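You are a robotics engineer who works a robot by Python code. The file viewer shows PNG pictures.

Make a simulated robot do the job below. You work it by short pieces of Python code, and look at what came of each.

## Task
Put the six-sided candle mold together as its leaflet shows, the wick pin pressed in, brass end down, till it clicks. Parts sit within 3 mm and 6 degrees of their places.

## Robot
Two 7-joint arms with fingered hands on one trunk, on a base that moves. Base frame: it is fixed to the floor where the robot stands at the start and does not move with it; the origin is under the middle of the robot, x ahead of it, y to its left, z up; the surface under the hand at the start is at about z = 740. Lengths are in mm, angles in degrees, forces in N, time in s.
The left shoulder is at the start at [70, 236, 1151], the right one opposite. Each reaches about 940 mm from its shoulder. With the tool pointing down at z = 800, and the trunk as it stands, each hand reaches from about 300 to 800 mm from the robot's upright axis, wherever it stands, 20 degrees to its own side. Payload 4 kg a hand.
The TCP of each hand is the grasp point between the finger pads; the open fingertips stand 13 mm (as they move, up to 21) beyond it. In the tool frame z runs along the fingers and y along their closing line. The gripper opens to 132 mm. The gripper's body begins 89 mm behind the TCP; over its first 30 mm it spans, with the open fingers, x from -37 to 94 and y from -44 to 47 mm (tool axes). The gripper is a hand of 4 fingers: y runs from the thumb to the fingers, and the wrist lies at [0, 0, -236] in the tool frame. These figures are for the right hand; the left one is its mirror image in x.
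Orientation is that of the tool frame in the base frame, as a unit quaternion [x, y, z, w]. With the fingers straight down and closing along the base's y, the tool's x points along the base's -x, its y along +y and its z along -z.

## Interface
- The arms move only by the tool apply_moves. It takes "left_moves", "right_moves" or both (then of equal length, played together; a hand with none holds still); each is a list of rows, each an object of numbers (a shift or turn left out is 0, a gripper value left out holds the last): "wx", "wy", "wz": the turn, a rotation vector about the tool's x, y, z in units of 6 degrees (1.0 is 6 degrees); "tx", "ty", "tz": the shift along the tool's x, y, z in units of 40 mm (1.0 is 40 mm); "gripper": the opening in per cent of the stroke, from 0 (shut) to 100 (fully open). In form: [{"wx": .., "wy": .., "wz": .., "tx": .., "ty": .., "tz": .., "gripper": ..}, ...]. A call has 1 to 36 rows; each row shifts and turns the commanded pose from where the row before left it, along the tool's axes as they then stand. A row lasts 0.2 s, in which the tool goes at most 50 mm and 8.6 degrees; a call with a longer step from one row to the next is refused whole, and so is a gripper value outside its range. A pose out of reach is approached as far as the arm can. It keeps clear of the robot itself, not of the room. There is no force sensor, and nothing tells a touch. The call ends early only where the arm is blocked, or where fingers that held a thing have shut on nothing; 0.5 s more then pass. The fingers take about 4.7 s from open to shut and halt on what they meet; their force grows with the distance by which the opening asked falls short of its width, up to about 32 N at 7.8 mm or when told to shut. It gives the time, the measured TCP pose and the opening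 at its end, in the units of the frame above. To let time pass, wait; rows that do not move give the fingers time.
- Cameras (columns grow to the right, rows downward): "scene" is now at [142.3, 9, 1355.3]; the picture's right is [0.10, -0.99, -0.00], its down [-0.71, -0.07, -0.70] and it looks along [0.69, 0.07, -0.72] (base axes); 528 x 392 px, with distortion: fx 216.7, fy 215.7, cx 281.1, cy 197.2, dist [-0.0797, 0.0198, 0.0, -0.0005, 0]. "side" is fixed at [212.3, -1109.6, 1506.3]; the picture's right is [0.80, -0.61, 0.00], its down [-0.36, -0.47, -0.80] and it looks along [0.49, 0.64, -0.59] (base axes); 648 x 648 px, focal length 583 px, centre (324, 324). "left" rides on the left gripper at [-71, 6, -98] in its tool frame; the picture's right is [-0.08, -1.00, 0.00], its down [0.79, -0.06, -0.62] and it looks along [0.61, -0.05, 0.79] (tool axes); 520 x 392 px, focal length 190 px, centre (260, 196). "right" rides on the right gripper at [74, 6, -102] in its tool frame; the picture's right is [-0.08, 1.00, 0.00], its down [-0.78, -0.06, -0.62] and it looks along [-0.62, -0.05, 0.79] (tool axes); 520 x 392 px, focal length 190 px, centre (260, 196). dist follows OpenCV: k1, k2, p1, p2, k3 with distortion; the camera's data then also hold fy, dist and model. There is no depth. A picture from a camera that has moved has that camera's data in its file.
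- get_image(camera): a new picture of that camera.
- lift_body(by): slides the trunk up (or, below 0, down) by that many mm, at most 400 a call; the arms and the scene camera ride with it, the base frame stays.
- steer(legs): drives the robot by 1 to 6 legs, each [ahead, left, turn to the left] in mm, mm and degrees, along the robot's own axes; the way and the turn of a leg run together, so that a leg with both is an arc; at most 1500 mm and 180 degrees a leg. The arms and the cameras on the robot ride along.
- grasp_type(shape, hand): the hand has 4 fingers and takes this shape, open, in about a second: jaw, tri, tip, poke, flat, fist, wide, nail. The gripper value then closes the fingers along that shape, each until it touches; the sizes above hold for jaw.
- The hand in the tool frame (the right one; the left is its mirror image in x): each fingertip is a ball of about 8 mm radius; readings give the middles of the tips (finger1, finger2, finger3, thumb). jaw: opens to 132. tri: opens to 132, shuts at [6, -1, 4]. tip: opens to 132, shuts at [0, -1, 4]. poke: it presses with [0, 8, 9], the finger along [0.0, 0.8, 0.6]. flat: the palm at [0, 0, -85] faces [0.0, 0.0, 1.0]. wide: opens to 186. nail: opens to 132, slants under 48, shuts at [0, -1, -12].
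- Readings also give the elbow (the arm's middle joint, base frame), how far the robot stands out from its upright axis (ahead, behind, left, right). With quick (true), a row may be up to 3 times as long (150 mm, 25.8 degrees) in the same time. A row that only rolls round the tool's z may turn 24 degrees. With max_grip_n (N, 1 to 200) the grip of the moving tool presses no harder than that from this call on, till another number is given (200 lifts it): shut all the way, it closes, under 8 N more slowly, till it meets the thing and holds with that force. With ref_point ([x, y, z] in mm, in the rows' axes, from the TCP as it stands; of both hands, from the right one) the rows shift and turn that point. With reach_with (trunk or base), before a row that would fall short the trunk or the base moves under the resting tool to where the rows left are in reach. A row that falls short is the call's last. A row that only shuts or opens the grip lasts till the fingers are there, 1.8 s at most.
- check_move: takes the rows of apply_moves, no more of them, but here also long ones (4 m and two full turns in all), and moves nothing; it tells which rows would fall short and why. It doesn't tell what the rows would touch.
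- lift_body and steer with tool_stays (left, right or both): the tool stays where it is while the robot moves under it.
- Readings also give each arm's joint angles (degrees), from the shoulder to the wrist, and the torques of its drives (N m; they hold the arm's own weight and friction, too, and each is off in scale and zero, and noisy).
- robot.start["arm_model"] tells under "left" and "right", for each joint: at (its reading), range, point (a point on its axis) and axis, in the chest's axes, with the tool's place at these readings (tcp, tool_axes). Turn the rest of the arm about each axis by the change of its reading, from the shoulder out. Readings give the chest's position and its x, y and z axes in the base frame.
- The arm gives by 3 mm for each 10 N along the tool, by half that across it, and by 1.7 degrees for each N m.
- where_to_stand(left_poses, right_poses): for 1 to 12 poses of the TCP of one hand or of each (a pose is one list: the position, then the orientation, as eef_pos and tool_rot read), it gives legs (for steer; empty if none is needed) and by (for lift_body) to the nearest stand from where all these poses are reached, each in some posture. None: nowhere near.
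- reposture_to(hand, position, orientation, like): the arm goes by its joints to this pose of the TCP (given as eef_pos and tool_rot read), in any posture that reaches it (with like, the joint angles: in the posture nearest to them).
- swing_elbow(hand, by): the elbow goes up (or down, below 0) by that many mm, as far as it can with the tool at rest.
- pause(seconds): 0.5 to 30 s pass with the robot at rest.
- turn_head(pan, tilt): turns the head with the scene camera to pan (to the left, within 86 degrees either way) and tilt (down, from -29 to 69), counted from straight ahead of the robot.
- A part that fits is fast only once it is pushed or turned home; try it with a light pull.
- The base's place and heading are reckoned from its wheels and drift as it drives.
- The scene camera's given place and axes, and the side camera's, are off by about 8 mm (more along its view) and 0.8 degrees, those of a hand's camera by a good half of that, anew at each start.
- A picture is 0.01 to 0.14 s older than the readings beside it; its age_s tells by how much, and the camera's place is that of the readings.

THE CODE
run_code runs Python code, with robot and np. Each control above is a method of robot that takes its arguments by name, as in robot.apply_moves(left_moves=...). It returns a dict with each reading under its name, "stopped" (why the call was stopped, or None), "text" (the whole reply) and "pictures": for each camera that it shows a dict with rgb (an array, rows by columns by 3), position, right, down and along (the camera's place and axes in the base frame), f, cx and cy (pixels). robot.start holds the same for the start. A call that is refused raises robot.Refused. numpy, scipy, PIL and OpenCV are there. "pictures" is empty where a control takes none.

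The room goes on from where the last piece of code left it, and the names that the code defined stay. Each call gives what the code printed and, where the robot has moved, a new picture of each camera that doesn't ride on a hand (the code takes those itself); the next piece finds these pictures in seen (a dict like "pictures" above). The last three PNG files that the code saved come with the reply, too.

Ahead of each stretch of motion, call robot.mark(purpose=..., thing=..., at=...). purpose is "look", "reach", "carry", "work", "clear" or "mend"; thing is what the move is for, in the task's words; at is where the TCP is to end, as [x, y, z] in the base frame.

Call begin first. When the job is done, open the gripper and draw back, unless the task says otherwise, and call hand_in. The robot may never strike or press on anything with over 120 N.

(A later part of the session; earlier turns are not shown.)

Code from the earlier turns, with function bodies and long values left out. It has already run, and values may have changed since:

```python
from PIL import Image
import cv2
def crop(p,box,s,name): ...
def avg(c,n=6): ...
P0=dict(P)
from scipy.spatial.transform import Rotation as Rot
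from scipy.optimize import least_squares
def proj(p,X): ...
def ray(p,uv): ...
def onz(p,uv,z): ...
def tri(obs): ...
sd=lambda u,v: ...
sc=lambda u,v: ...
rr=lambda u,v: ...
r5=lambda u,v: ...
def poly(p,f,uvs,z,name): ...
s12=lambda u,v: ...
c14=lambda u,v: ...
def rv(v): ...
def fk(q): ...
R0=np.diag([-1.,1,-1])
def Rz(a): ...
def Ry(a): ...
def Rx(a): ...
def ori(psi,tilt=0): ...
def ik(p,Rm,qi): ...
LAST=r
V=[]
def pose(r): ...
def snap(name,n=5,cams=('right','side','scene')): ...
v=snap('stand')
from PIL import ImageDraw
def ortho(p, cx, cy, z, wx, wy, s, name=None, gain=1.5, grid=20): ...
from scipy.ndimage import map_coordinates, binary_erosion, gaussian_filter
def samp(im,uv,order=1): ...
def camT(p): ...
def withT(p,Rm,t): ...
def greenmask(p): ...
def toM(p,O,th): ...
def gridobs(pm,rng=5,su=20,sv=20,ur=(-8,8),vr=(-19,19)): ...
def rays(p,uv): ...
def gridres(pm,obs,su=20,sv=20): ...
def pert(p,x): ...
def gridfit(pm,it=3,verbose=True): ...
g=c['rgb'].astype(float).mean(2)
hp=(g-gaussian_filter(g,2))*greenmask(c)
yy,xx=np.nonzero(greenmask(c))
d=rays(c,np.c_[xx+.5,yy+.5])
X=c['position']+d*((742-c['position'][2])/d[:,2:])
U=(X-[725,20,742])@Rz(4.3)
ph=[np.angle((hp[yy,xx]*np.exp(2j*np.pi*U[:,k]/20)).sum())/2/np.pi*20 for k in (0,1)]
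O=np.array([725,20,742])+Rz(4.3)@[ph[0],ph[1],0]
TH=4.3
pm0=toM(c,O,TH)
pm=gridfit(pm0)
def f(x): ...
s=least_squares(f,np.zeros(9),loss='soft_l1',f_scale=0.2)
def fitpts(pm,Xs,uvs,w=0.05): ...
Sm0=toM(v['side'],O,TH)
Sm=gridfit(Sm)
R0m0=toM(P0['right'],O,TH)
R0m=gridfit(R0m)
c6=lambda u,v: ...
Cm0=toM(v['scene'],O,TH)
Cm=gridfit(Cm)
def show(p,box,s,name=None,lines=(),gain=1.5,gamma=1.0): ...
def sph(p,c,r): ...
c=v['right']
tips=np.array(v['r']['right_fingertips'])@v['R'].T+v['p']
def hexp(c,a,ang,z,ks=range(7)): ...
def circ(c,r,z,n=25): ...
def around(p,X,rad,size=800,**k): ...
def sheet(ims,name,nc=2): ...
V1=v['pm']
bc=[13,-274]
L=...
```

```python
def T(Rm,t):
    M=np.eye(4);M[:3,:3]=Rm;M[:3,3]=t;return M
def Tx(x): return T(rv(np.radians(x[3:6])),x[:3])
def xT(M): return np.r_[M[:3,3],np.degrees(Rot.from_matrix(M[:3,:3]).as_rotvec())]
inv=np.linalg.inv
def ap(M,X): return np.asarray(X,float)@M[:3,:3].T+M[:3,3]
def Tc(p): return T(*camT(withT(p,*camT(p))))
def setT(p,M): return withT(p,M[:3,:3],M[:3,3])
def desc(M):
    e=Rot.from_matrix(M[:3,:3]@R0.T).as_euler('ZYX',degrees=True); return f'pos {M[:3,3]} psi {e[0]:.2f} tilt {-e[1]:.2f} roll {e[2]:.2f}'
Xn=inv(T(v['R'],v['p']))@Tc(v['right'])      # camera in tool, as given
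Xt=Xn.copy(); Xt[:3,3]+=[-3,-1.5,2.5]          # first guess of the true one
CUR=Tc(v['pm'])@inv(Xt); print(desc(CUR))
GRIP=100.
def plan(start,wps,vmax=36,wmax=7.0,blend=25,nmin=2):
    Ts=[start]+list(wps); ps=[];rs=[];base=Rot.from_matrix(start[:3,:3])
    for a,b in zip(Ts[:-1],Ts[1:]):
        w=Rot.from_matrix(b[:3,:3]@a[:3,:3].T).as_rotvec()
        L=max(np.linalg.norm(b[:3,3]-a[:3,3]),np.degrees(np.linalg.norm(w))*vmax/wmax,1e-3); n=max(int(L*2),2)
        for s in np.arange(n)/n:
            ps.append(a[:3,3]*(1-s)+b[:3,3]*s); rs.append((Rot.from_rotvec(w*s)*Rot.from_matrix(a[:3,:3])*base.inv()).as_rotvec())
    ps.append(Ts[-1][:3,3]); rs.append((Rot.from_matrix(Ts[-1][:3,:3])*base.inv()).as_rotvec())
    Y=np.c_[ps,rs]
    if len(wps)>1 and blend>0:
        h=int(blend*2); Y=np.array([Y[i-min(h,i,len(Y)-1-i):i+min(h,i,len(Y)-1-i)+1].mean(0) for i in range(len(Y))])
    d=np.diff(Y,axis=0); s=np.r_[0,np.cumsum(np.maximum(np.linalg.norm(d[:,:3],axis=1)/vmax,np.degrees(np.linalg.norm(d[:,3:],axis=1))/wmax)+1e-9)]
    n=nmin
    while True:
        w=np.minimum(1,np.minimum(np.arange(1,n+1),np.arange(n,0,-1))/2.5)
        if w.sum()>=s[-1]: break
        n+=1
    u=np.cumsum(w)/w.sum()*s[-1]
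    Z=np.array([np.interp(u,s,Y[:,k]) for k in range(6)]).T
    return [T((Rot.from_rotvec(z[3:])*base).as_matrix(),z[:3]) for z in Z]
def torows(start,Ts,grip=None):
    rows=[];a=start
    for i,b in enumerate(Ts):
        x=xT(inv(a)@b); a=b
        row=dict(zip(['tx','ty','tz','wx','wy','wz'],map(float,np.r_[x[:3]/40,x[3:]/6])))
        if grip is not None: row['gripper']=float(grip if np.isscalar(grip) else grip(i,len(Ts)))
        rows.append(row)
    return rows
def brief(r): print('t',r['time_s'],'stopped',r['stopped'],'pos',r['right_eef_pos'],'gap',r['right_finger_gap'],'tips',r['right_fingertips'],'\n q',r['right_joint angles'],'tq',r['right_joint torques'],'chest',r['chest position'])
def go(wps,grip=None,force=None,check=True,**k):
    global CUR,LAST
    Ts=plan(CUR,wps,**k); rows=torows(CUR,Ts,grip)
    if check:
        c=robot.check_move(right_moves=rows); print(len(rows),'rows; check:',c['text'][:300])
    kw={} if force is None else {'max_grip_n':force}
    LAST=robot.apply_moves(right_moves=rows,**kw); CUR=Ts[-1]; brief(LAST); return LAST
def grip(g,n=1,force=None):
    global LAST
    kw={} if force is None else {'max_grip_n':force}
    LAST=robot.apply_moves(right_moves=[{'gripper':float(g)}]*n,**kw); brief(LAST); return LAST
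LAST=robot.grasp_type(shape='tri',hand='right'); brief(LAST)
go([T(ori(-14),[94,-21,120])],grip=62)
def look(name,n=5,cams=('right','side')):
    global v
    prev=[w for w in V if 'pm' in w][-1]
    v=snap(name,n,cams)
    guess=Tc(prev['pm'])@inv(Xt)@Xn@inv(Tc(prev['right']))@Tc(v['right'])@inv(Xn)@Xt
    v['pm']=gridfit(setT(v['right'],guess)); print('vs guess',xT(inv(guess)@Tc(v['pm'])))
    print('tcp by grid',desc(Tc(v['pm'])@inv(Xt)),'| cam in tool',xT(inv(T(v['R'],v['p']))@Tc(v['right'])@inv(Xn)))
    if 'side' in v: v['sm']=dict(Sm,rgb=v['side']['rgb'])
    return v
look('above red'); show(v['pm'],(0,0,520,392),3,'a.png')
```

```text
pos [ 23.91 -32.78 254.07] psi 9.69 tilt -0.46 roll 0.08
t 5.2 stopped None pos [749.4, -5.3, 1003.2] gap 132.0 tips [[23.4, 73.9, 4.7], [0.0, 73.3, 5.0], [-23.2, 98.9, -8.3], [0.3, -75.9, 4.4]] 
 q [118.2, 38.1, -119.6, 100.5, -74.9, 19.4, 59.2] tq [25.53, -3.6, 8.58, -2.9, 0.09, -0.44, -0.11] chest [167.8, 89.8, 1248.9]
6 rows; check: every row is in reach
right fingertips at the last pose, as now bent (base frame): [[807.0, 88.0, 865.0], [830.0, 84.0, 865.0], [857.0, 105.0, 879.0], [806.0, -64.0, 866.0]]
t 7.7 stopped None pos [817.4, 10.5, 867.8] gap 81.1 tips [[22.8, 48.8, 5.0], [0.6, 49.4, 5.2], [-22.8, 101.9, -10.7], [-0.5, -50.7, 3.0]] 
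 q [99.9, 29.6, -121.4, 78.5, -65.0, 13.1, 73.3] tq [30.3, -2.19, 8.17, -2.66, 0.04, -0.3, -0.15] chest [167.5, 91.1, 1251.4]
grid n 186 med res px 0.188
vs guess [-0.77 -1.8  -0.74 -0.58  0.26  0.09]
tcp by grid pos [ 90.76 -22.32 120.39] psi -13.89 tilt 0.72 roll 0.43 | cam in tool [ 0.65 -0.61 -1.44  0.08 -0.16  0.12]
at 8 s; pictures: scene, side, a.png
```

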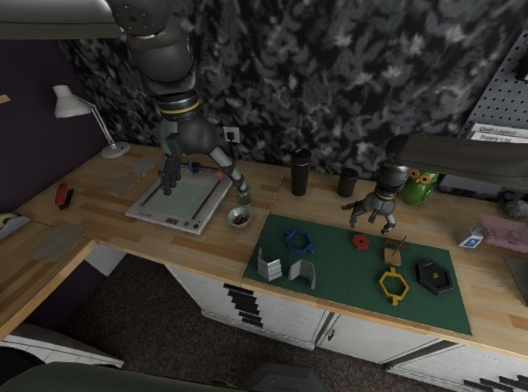

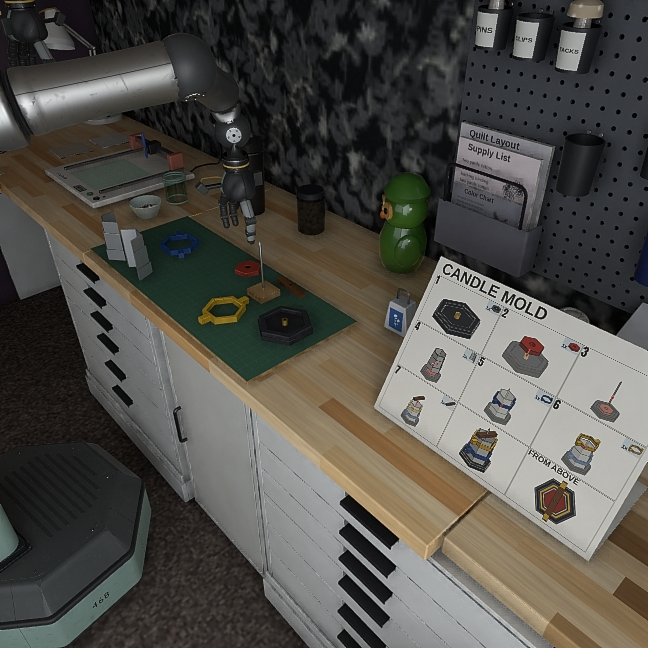

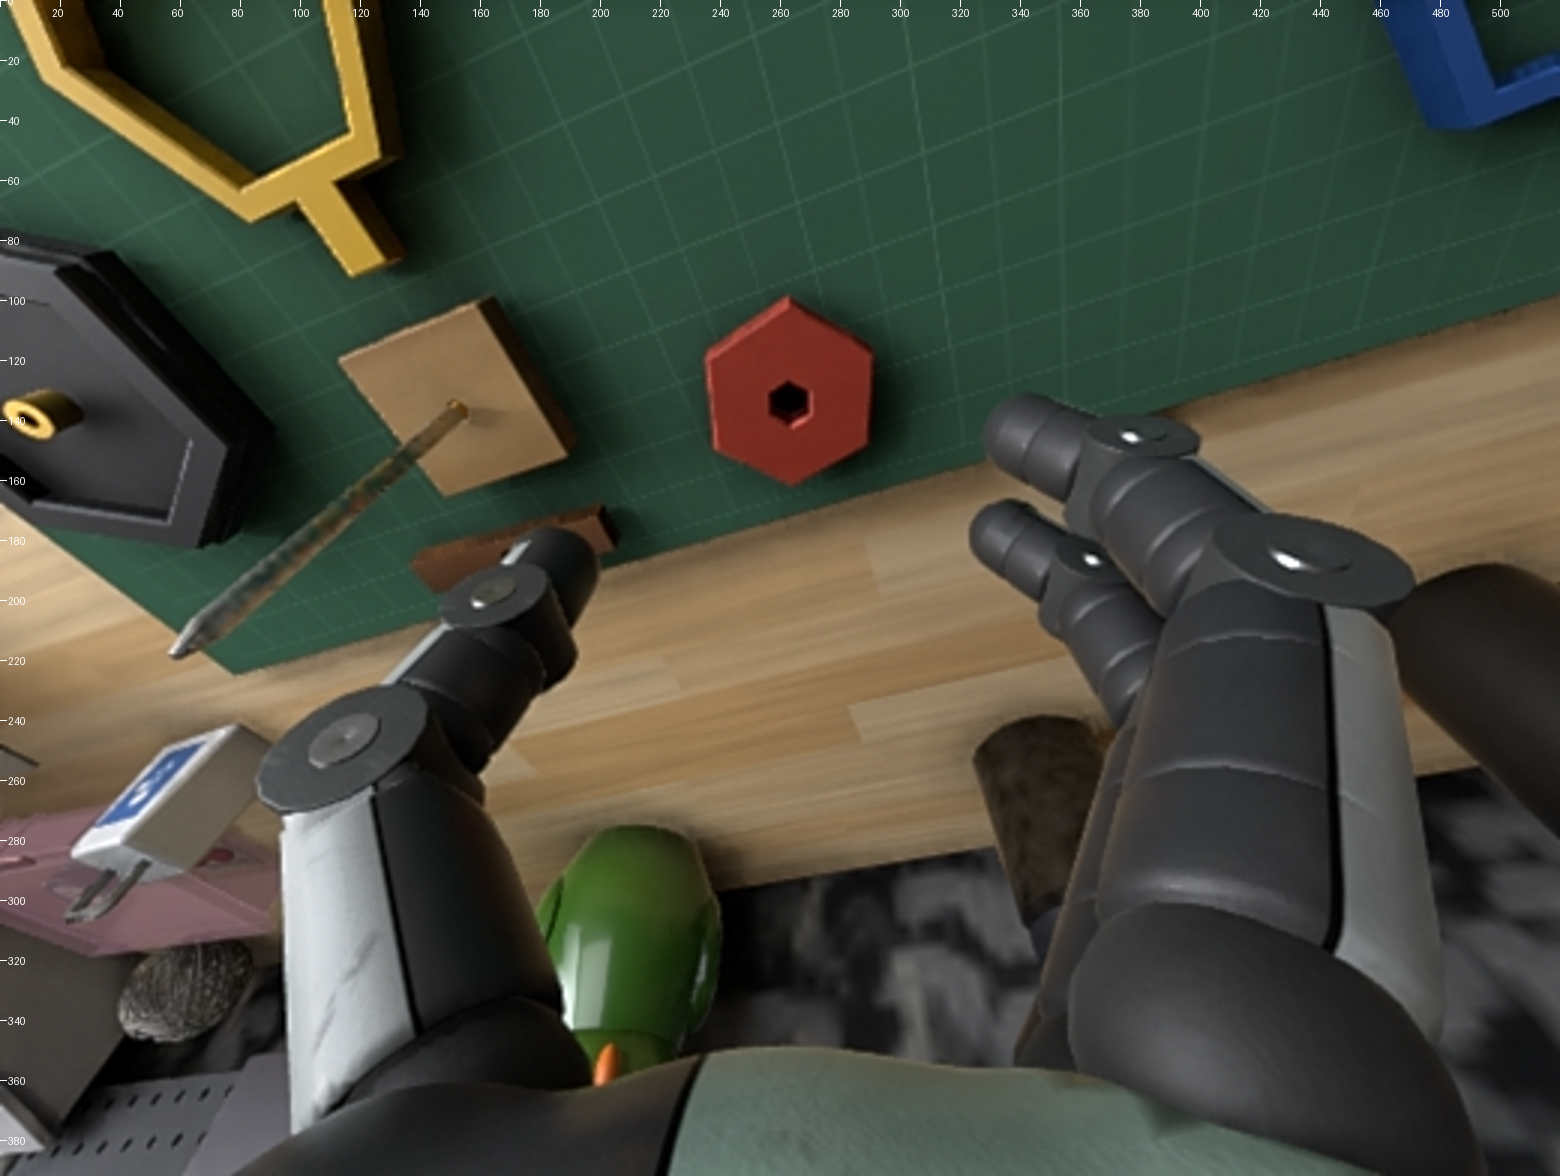

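```python
def showres(pm,name):
    im=show(pm,(0,0,520,392),3,gain=2.2); d=ImageDraw.Draw(im); res=gridres(pm,pm['obs'])
    for o,e in zip(pm['obs'],res):
        r_=1+abs(e)*8; d.ellipse([o[2]*3-r_,o[3]*3-r_,o[2]*3+r_,o[3]*3+r_],outline='red' if e>0 else 'cyan')
    im.save(name)
showres(v['pm'],'a.png')
g=v['pm']['rgb'].astype(float).mean(2); hp=g-gaussian_filter(g,3)
q=dict(v['pm'],rgb=np.repeat(np.clip(100+hp*18,0,255)[...,None],3,2).astype(np.uint8))
ortho(q,50,0,0,240,400,4,'b.png',1.0)
```

```text
at 8 s; pictures: a.png, b.png
```

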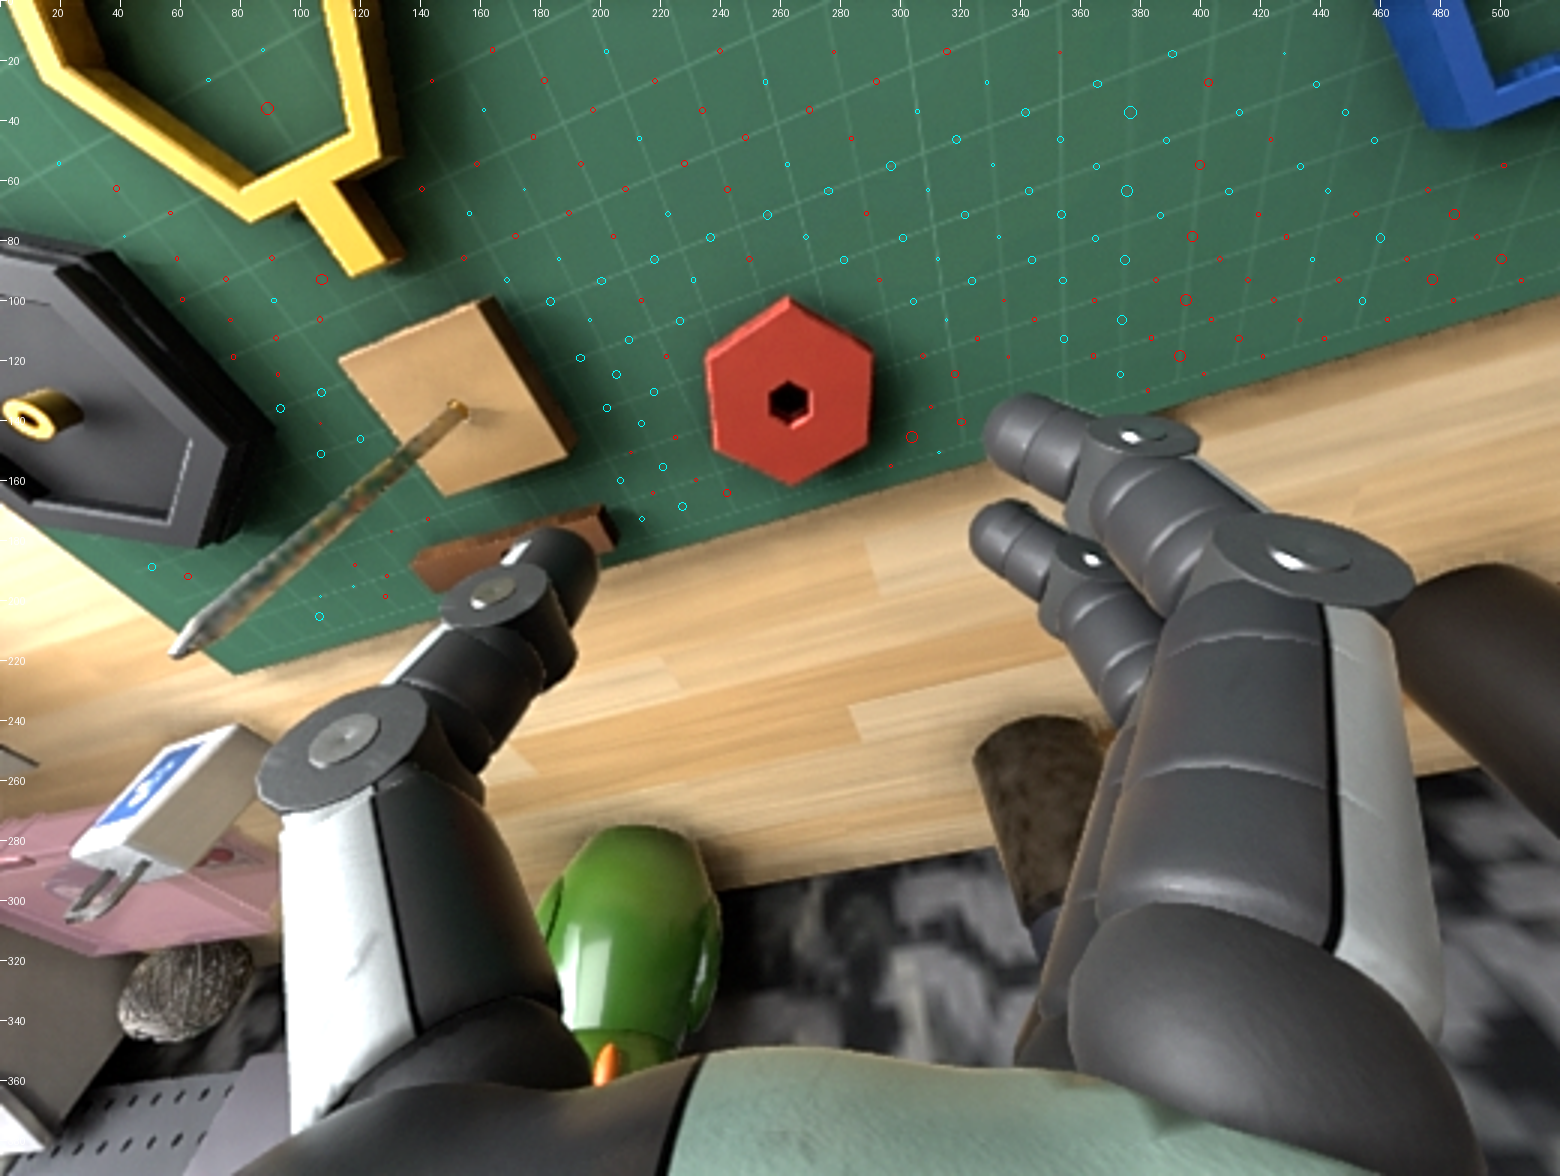

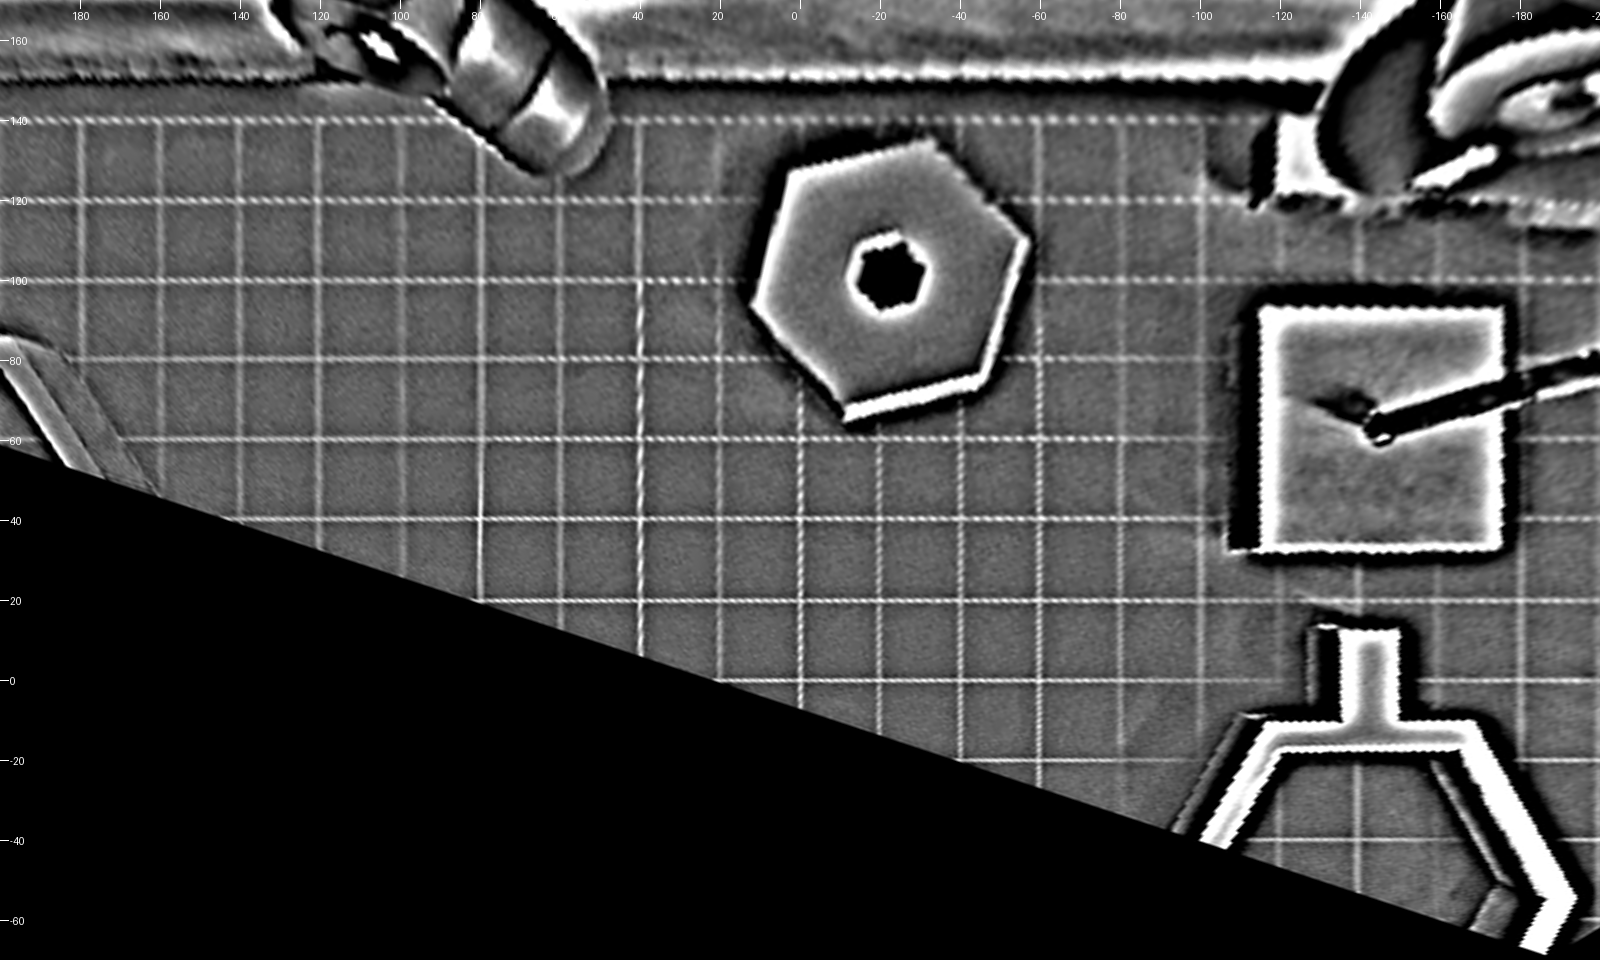

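```python
DU=np.zeros(17);DV=np.zeros(39)
def gridres(pm,obs,du=None,dv=None):
    du=DU if du is None else du; dv=DV if dv is None else dv
    d=rays(pm,obs[:,2:]); X=pm['position']+d*(-pm['position'][2]/d[:,2:]); ax=obs[:,0].astype(int); n=np.arange(len(ax)); k=obs[:,1].astype(int)
    X[n,ax]=k*20+np.where(ax==0,du[np.clip(k+8,0,16)],dv[k+19]); a=proj(pm,X); X[n,1-ax]+=1; t=proj(pm,X)-a; t/=np.linalg.norm(t,axis=1)[:,None]
    e=obs[:,2:]-a; return e[:,0]*t[:,1]-e[:,1]*t[:,0]
def jointgrid():
    global DU,DV,Sm,R0m
    ws=[w for w in V if 'pm' in w]; cams=[w['pm'] for w in ws]+[Sm,R0m]; n=len(cams)
    def f(x): return np.concatenate([gridres(pert(c,x[6*i:6*i+6]),c['obs'],x[6*n:6*n+17],x[6*n+17:]) for i,c in enumerate(cams)]+[x[6*n:]*0.5,x[:6*n]*0.005])
    s=least_squares(f,np.r_[np.zeros(6*n),DU,DV],loss='soft_l1',f_scale=0.15,max_nfev=15); x=s.x
    DU,DV=x[6*n:6*n+17],x[6*n+17:]
    cams=[pert(c,x[6*i:6*i+6]) for i,c in enumerate(cams)]
    for w,c in zip(ws,cams): w['pm']=c
    Sm,R0m=cams[-2:]; print(x[:6*n].reshape(-1,6)); print(DU,DV,[np.median(abs(gridres(c,c['obs']))).round(3) for c in cams])
jointgrid()
def tipcam(w,X=None): return setT(w['right'],Xt if X is None else X)
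c=tipcam(v);tips=np.array(v['r']['right_fingertips'])
L=[sph(c,t,r_) for t,r_ in zip(tips,[8,8,8,9.5])]
sheet([show(c,(150,160,220,230),11,None,L,gamma=.7),show(c,(310,125,385,200),11,None,L,gamma=.7)],'a.png')
```

```text
[[-1.68 -0.5  -0.07  0.07 -0.25  0.  ]
 [ 1.22 -0.06  0.46  0.01  0.31 -0.02]
 [-0.77  2.78 -0.41 -0.08 -0.06 -0.05]
 [ 1.33 -0.73 -0.22  0.09  0.15  0.06]]
[-0.   -0.   -0.07  0.21  0.24 -0.19 -0.2  -0.19 -0.18 -0.15  0.37  0.35
  0.37 -0.06 -0.08 -0.09  0.  ] [ 0.   -0.    0.26  0.46  0.12 -0.07 -0.22  0.27  0.02 -0.29 -0.58  0.19
  0.12 -0.09 -0.32 -0.4   0.15 -0.09 -0.06 -0.31  0.19  0.16  0.01 -0.24
 -0.39  0.48  0.17 -0.09 -0.38  0.41  0.32  0.    0.    0.    0.    0.
  0.    0.    0.  ] [np.float64(0.033), np.float64(0.029), np.float64(0.036), np.float64(0.046)]
at 8 s; pictures: a.png
```

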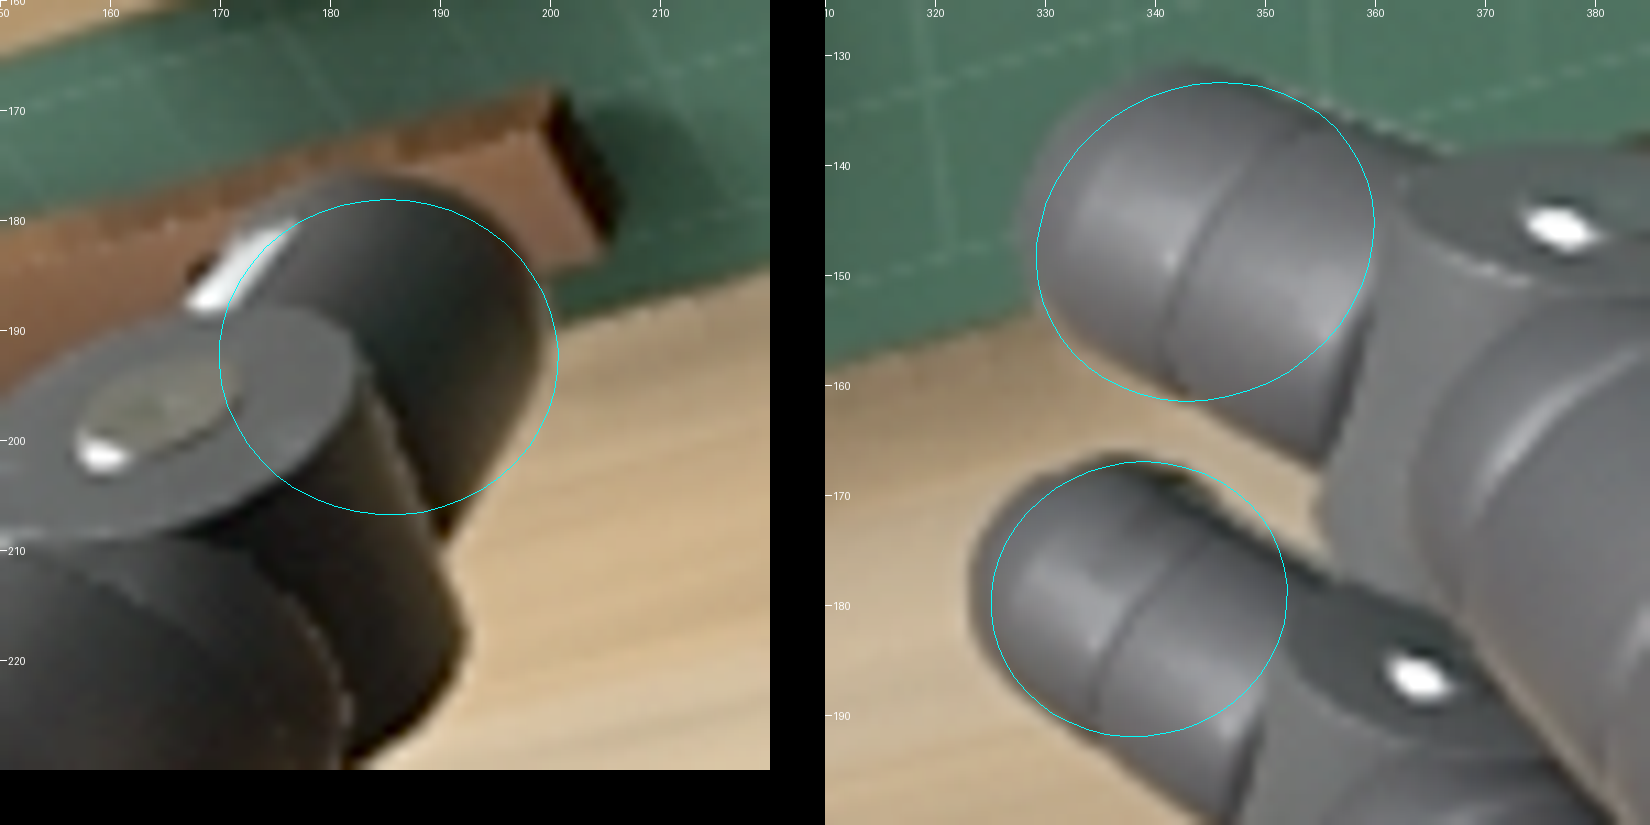

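```python
TIPOBS=[([0,-50.7,3.5],(184.0,190.2)),([23,49.1,5],(343.0,145.7)),([0,49.1,5],(337,178.6)),([0,-75.6,4.1],(149.1,192.2))]
Wm=inv(T(Rz(TH),O)); Xn0=Xn.copy()
def handeye(verbose=True):
    global Xt,Xn,Wm
    ws=[w for w in V if 'pm' in w and not w.get('bad')]; W0=inv(T(Rz(TH),O))
    def un(x): return Tx(x[:6])@W0, T(rv(np.radians(x[9:12]))@Xn0[:3,:3],Xn0[:3,3]+x[6:9]), T(rv(np.radians(x[15:18]))@Xn0[:3,:3],Xn0[:3,3]+x[12:15])
    sg=np.array([.7,.7,.7,.15,.15,.15])
    def f(x):
        W,A,B=un(x); r=[]
        for w in ws:
            tool=inv(W)@Tc(w['pm'])@inv(A)
            r+=[xT(inv(tool)@T(w['R'],w['p']))/sg, xT(inv(tool)@Tc(w['right'])@inv(B))/sg]
        c=setT(V[0]['right'],A)
        r+=[(proj(c,np.array(X,float))[0]-uv)/0.8 for X,uv in TIPOBS]
        r+=[(x[6:9]-x[12:15])/4,(x[9:12]-x[15:18])/0.4,x[3:5]/0.1]
        return np.concatenate(r)
    s=least_squares(f,np.zeros(18)); Wm,Xt,Xn=un(s.x)
    if verbose:
        print('W',s.x[:6],'Xt',Xt[:3,3],s.x[9:12],'Xn',Xn[:3,3],s.x[15:]); print((s.fun[:12*len(ws)].reshape(-1,6)*sg).reshape(-1,12)); print(s.fun[12*len(ws):])
handeye()
for w in V: print(w['name'],desc(Tc(w['pm'])@inv(Xt)),'|',desc(Wm@T(w['R'],w['p'])))
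def edgeobs(p,segs,feat,rng=2.5,step=1.5,trim=0.12,sign=0):
    # returns (segment index, u, v)
    F=feat(p['rgb'].astype(float)); out=[]; o=np.arange(-rng-1,rng+1.01,0.125)
    for i,(a,b) in enumerate(segs):
        A,B=proj(p,np.array([a,b])); L=np.linalg.norm(B-A)
        if L<1e-6: continue
        t=(B-A)/L; n=np.array([t[1],-t[0]]); m=max(int(L*(1-2*trim)/step),1)
        for s in trim+(np.arange(m)+.5)/m*(1-2*trim):
            c=A+s*(B-A)
            if c.min()<3 or c[0]>F.shape[1]-3 or c[1]>F.shape[0]-3: continue
            uv=c+o[:,None,None]*n+np.array([-.7,0,.7])[None,:,None]*t
            pr=samp(F,uv).mean(1); g=pr[8:]-pr[:-8]; oo=o[4:-4]; g=abs(g) if sign==0 else sign*g
            k=4+np.argmax(g[4:-4])
            if g[k]<3 or k in (4,len(g)-5): continue
            lo=max(k-8,0); w=np.clip(g[lo:k+9]-.5*g[k],0,None); out.append((i,*(c+n*(w*oo[lo:k+9]).sum()/w.sum())))
    return np.array(out).reshape(-1,3)
def edgeres(p,segs,ob):
    S_=np.array(segs)[ob[:,0].astype(int)]; A=proj(p,S_[:,0]);B=proj(p,S_[:,1]); t=B-A; t/=np.linalg.norm(t,axis=1)[:,None]; e=ob[:,1:]-A
    return e[:,0]*t[:,1]-e[:,1]*t[:,0]
def edgefit(items,x0,sig,it=3,rng=2.5,**k):
    # items: (picture, segs(x), feat)
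    x0=np.array(x0,float);x=x0.copy();sig=np.array(sig,float)
    for i in range(it):
        obs=[edgeobs(p,m(x),ft,rng=rng if i==0 else min(rng,1.5),**k) for p,m,ft in items]
        s=least_squares(lambda y:np.concatenate([edgeres(p,m(y),ob) for (p,m,ft),ob in zip(items,obs) if len(ob)]+[(y-x0)/sig*.3]),x,loss='soft_l1',f_scale=0.3); x=s.x
    print('edge n',[len(o) for o in obs],'med',np.median(abs(s.fun[:-len(x)])).round(3),'x',x); return x
from scipy.spatial import ConvexHull
def hullm(p,pts,x0):
    h=ConvexHull(proj(p,pts(np.array(x0,float)))).vertices
    return lambda x:np.stack([pts(x)[h],pts(x)[np.roll(h,-1)]],1)
def chain(L): return np.stack([L[:-1],L[1:]],1)
fred=lambda a:a[...,0]-a[...,1]; fgray=lambda a:a.mean(2); fR=lambda a:a[...,0]
redpts=lambda x:np.vstack([hexp(x[:2],x[3],x[2],0,range(6)),hexp(x[:2],x[3],x[2],x[4],range(6))])
x0=[96.5,-21.5,-14,29.5,12]
RED=edgefit([(p,hullm(p,redpts,x0),fR) for p in (V[0]['pm'],V[1]['pm'],Sm)],x0,[5,5,5,3,3])
L=[hexp(RED[:2],RED[3],RED[2],z) for z in (0,RED[4])]+[hexp(RED[:2],8,RED[2],RED[4])]
sheet([around(p,[*RED[:2],5],45,gamma=.6,gain=1.2,lines=L,size=700) for p in (V[1]['pm'],Sm)],'b.png',2)
```

```text
W [-2.18  2.08 -6.46  0.01  0.03 -0.14] Xt [ 70.62   5.26 -98.2 ] [-0.04 -0.04  0.15] Xn [  74.49    5.84 -100.69] [ 0.04 -0.08  0.06]
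[[ 0.26  0.09 -0.49  0.04 -0.1   0.02  0.12  0.32  0.15  0.01 -0.02 -0.04]
 [-0.51  0.08  0.57 -0.04  0.09 -0.03 -0.   -0.3  -0.23  0.    0.01  0.03]]
[ 0.87  0.22  0.25 -0.59 -0.68  0.56 -0.26  0.03 -0.97 -0.14  0.62 -0.19
  0.09  0.22  0.05  0.27]
stand pos [ 22.14 -33.98 253.73] psi 9.84 tilt -0.24 roll 0.07 | pos [ 21.86 -33.94 254.23] psi 9.81 tilt -0.14 roll 0.02
above red pos [ 90.63 -22.92 119.86] psi -13.76 tilt 0.38 roll 0.33 | pos [ 91.15 -22.96 119.29] psi -13.73 tilt 0.29 roll 0.37
edge n [51, 89, 32] med 0.208 x [ 97.21 -21.42 -16.65  29.02  12.5 ]
at 8 s; pictures: b.png
```

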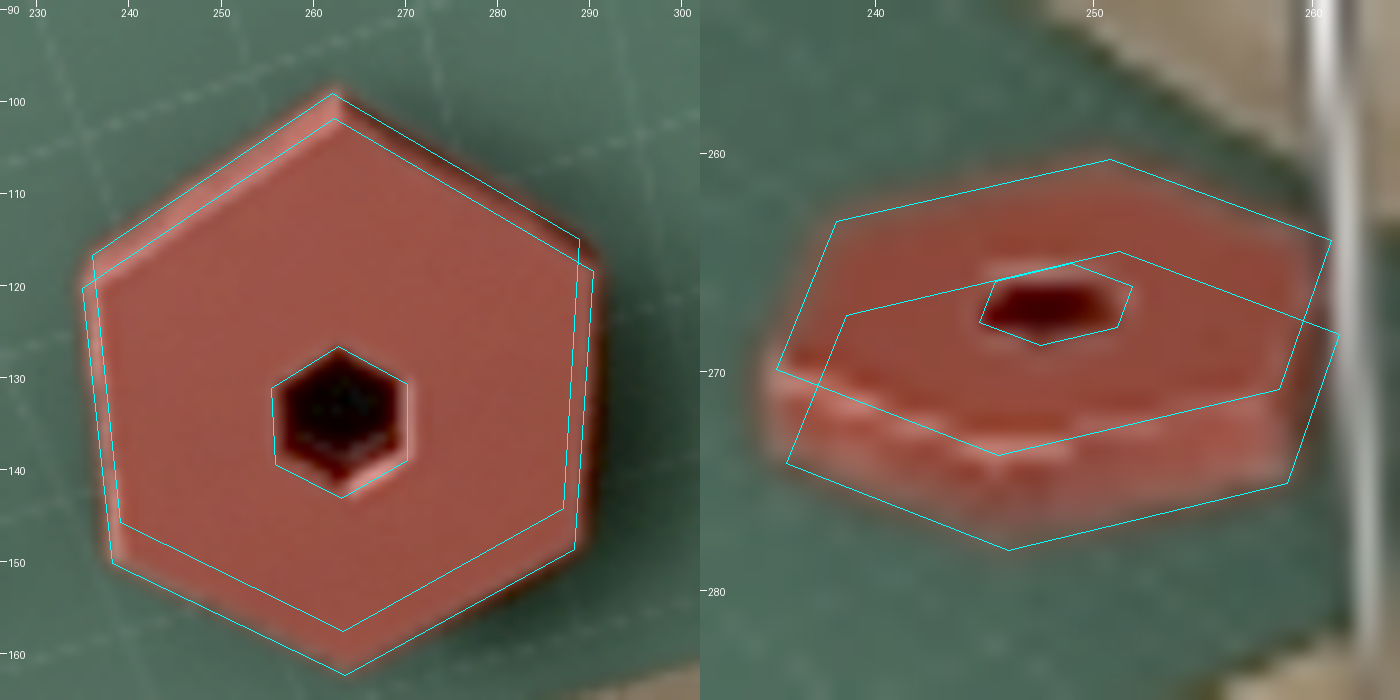

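```python
def tcp(w=None): return Tc((w or v)['pm'])@inv(Xt)
CUR=tcp()
Rg=ori(RED[2]); pg=np.array([*RED[:2],0])-Rg@[10,0,0]
go([T(Rg,pg+[0,0,19])],grip=54,check=False)
look('at red'); handeye(); show(v['pm'],(130,80,400,280),5,'a.png',L,gamma=.7,gain=1.2)
print(desc(tcp()),pg)
```

```text
t 9.1 stopped None pos [834.7, 9.8, 768.5] gap 70.7 tips [[22.9, 43.2, 4.7], [-0.3, 42.9, 5.0], [-22.8, 102.5, -12.3], [0.3, -44.9, 4.0]] 
 q [88.5, 22.6, -125.0, 62.7, -57.3, 14.1, 71.0] tq [31.79, 0.26, 6.14, -3.39, 0.11, -0.49, -0.15] chest [168.2, 90.6, 1249.4]
grid n 83 med res px 0.09
vs guess [ 0.75  0.4   0.14  0.13 -0.12  0.02]
tcp by grid pos [107.97 -24.41  19.56] psi -16.47 tilt -0.40 roll -0.32 | cam in tool [ 0.7  -0.35  0.19 -0.01  0.05 -0.09]
W [-2.32  2.24 -6.55  0.05  0.04 -0.07] Xt [ 70.56   5.47 -98.23] [ 0.02 -0.    0.2 ] Xn [  74.66    5.69 -100.65] [ 0.04 -0.06  0.03]
[[ 0.32  0.12 -0.35  0.06 -0.05  0.01 -0.02  0.46  0.22  0.02  0.   -0.02]
 [-0.38  0.25  0.72 -0.01  0.15 -0.04 -0.07 -0.02 -0.15  0.03  0.06  0.04]
 [-0.3  -0.21 -0.28 -0.04 -0.1   0.02  0.21 -0.44 -0.15 -0.05 -0.07 -0.04]]
[ 0.87  0.26  0.2  -0.6  -0.69  0.58 -0.18  0.08 -1.02 -0.05  0.61 -0.03
  0.14  0.42  0.49  0.39]
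pos [107.97 -24.44  19.57] psi -16.42 tilt -0.36 roll -0.26 [106.79 -24.28   0.  ]
at 9 s; pictures: scene, side, a.png
```

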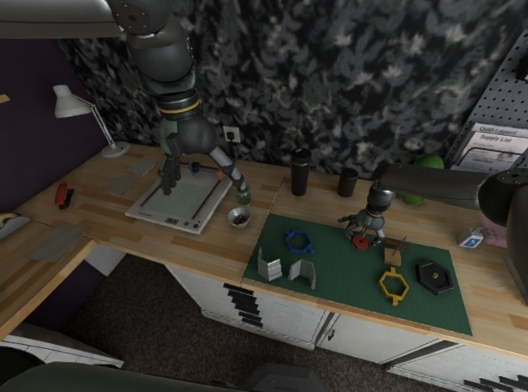

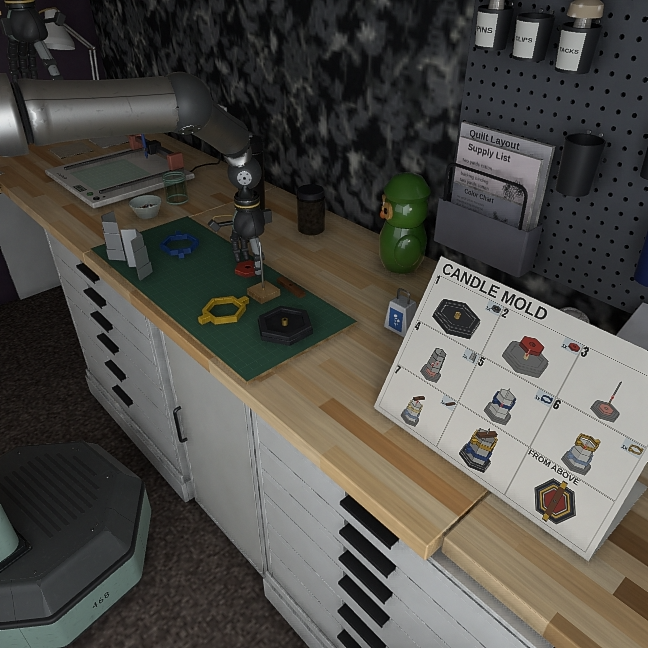

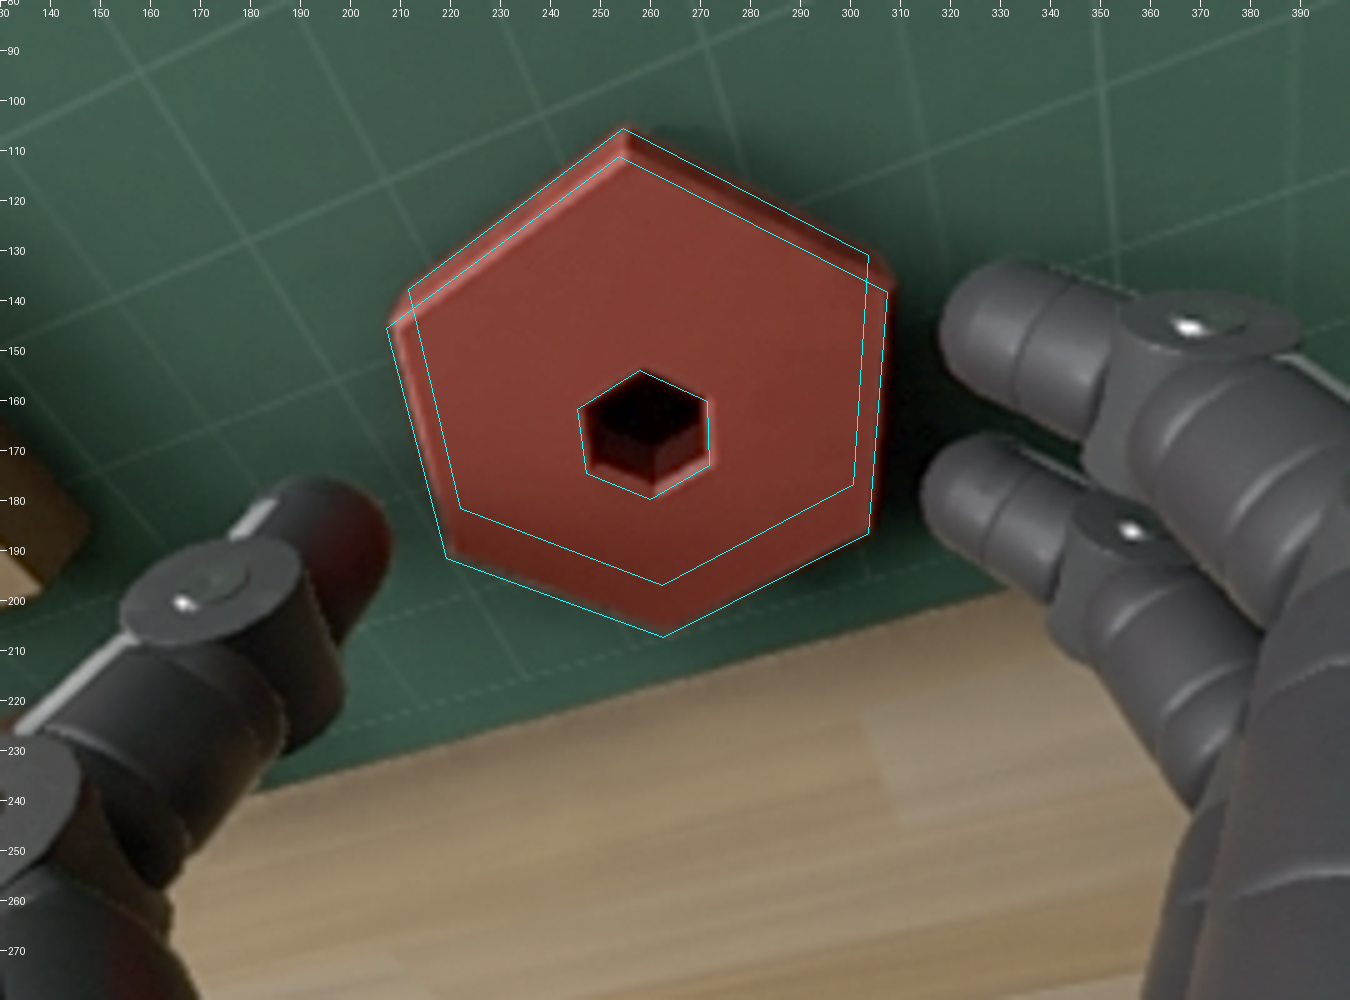

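```python
RED=edgefit([(p,hullm(p,redpts,RED),fR) for p in (V[0]['pm'],V[1]['pm'],V[2]['pm'],Sm)],RED,[5,5,5,3,3])
CUR=tcp()
Rg=ori(RED[2]); pg=np.array([*RED[:2],0])-Rg@[10,0,0]
go([T(Rg,pg+[0,0,13.6])],check=False)
grip(0,1,force=10)
look('red gripped')
L=[hexp(RED[:2],RED[3],RED[2],z) for z in (0,RED[4])]+[hexp(RED[:2],7.5,RED[2],RED[4])]
show(v['pm'],(130,80,400,280),5,'a.png',L,gamma=.7,gain=1.2)
```

```text
edge n [51, 78, 155, 32] med 0.179 x [ 97.09 -20.95 -16.56  29.25  11.67]
t 9.8 stopped None pos [832.9, 10.5, 764.9] gap 70.6 tips [[22.9, 43.2, 4.7], [-0.3, 42.9, 5.0], [-23.2, 101.7, -12.7], [0.3, -44.9, 4.0]] 
 q [87.9, 23.0, -124.6, 63.2, -56.6, 13.1, 71.7] tq [29.28, -1.39, 5.33, -3.19, 0.23, -0.53, -0.15] chest [167.9, 90.5, 1249.4]
t 11.5 stopped None pos [833.0, 10.7, 764.7] gap 53.9 tips [[23.7, 36.2, 4.8], [-0.6, 35.4, 5.3], [-22.9, 92.9, -4.0], [0.0, -36.3, 2.6]] 
 q [87.9, 23.0, -124.6, 63.2, -56.6, 13.1, 71.7] tq [29.2, -0.42, 4.61, -2.72, -0.08, -0.61, -0.22] chest [168.0, 90.6, 1249.4]
grid n 82 med res px 0.104
vs guess [-0.74 -0.12 -0.47 -0.03  0.12 -0.03]
tcp by grid pos [106.91 -23.3   14.95] psi -16.94 tilt 0.05 roll 0.19 | cam in tool [-0.39  0.5   1.29 -0.02 -0.15 -0.01]
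at 12 s; pictures: scene, side, a.png
```

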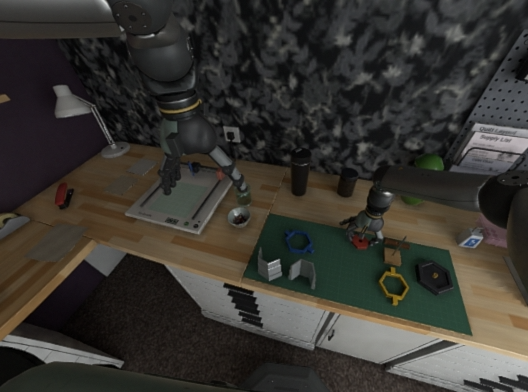

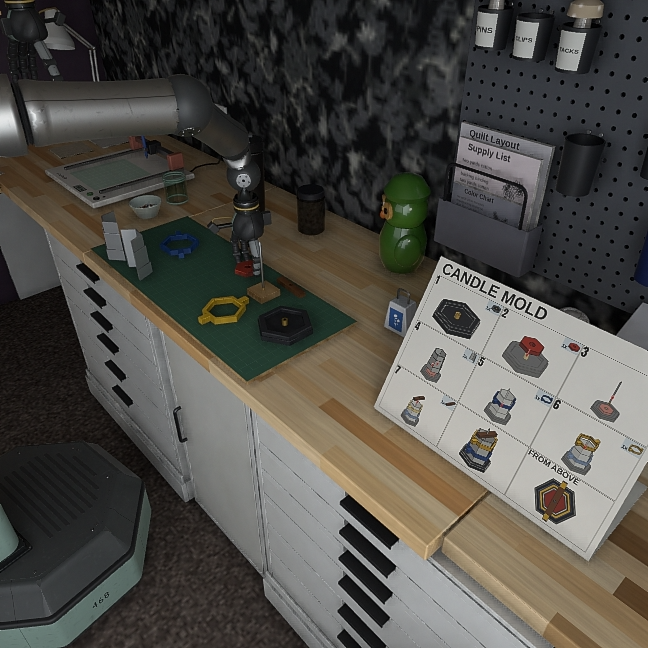

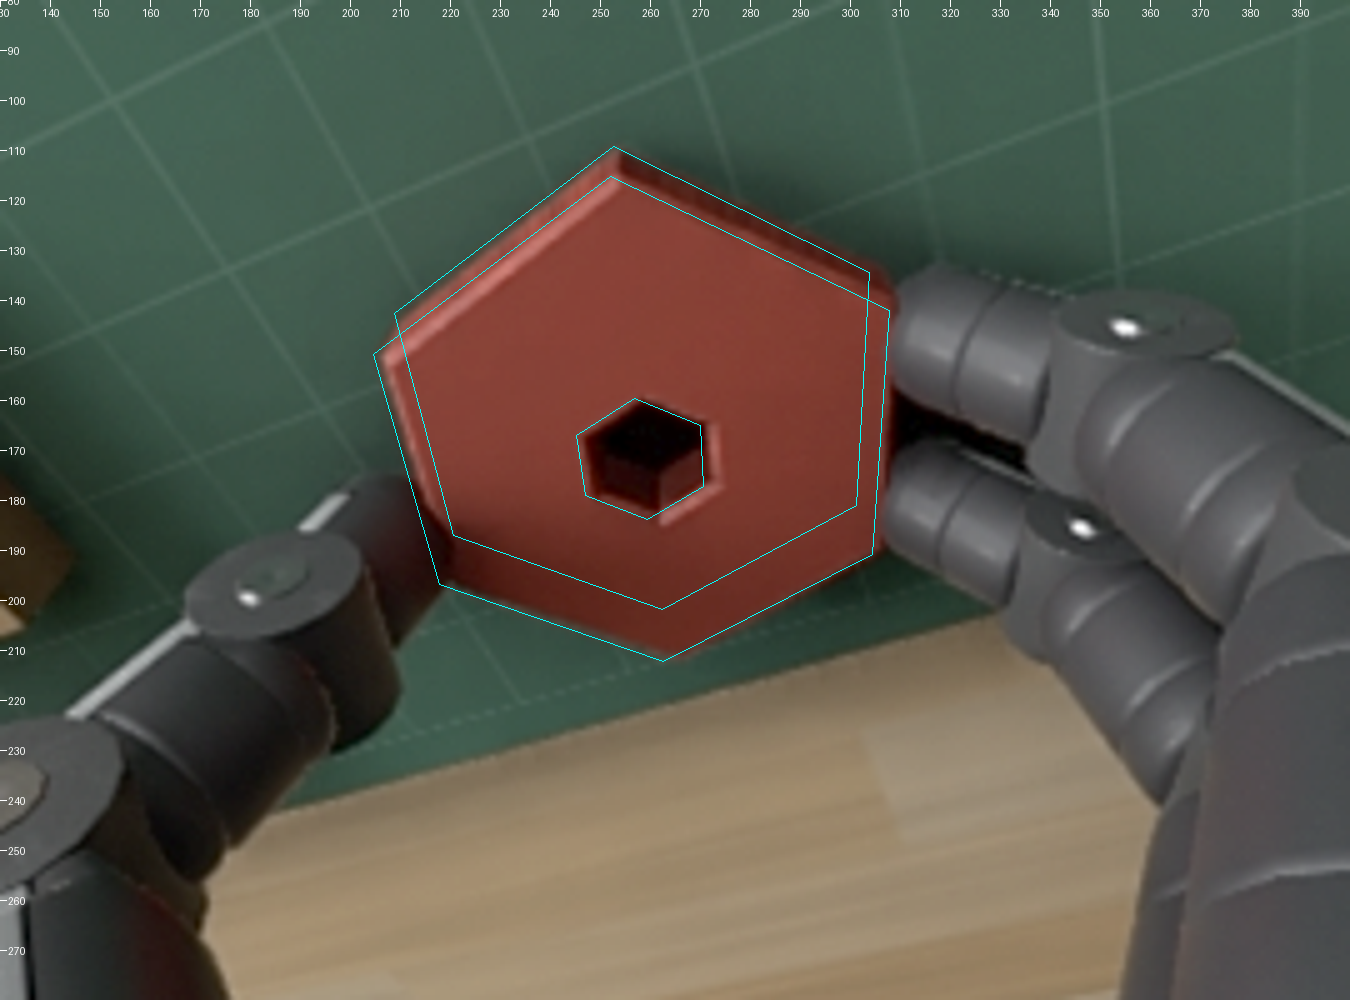

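```python
def W(X): return [float(a) for a in ap(inv(Wm),X).round(0)]
robot.mark(purpose='carry',thing='red floor plate onto the mold base',at=W([24,-273.6,30]))
CUR=tcp()
go([T(CUR[:3,:3],CUR[:3,3]+[0,0,50])],check=False,vmax=25)
look('red lifted')
show(v['pm'],(130,80,400,280),5,'a.png',gamma=.7,gain=1.2)
around(v['sm'],[100,-21,70],60,gamma=.6,gain=1.2,name='b.png')
```

```text
t 12.8 stopped None pos [832.9, 9.2, 813.2] gap 54.0 tips [[23.2, 34.9, 5.1], [-0.6, 35.4, 5.3], [-23.2, 79.2, 2.7], [0.0, -36.3, 2.6]] 
 q [93.2, 25.9, -122.4, 69.1, -61.4, 13.0, 72.6] tq [29.56, -1.49, 6.84, -3.29, 0.02, -0.3, -0.16] chest [168.3, 90.5, 1249.4]
grid n 124 med res px 0.05
vs guess [ 0.07 -0.47 -0.27 -0.04 -0.04  0.  ]
tcp by grid pos [106.02 -24.55  65.42] psi -16.92 tilt 0.09 roll 0.08 | cam in tool [-0.07  0.58 -0.73 -0.16 -0.01 -0.06]
at 13 s; pictures: scene, side, a.png, b.png
```

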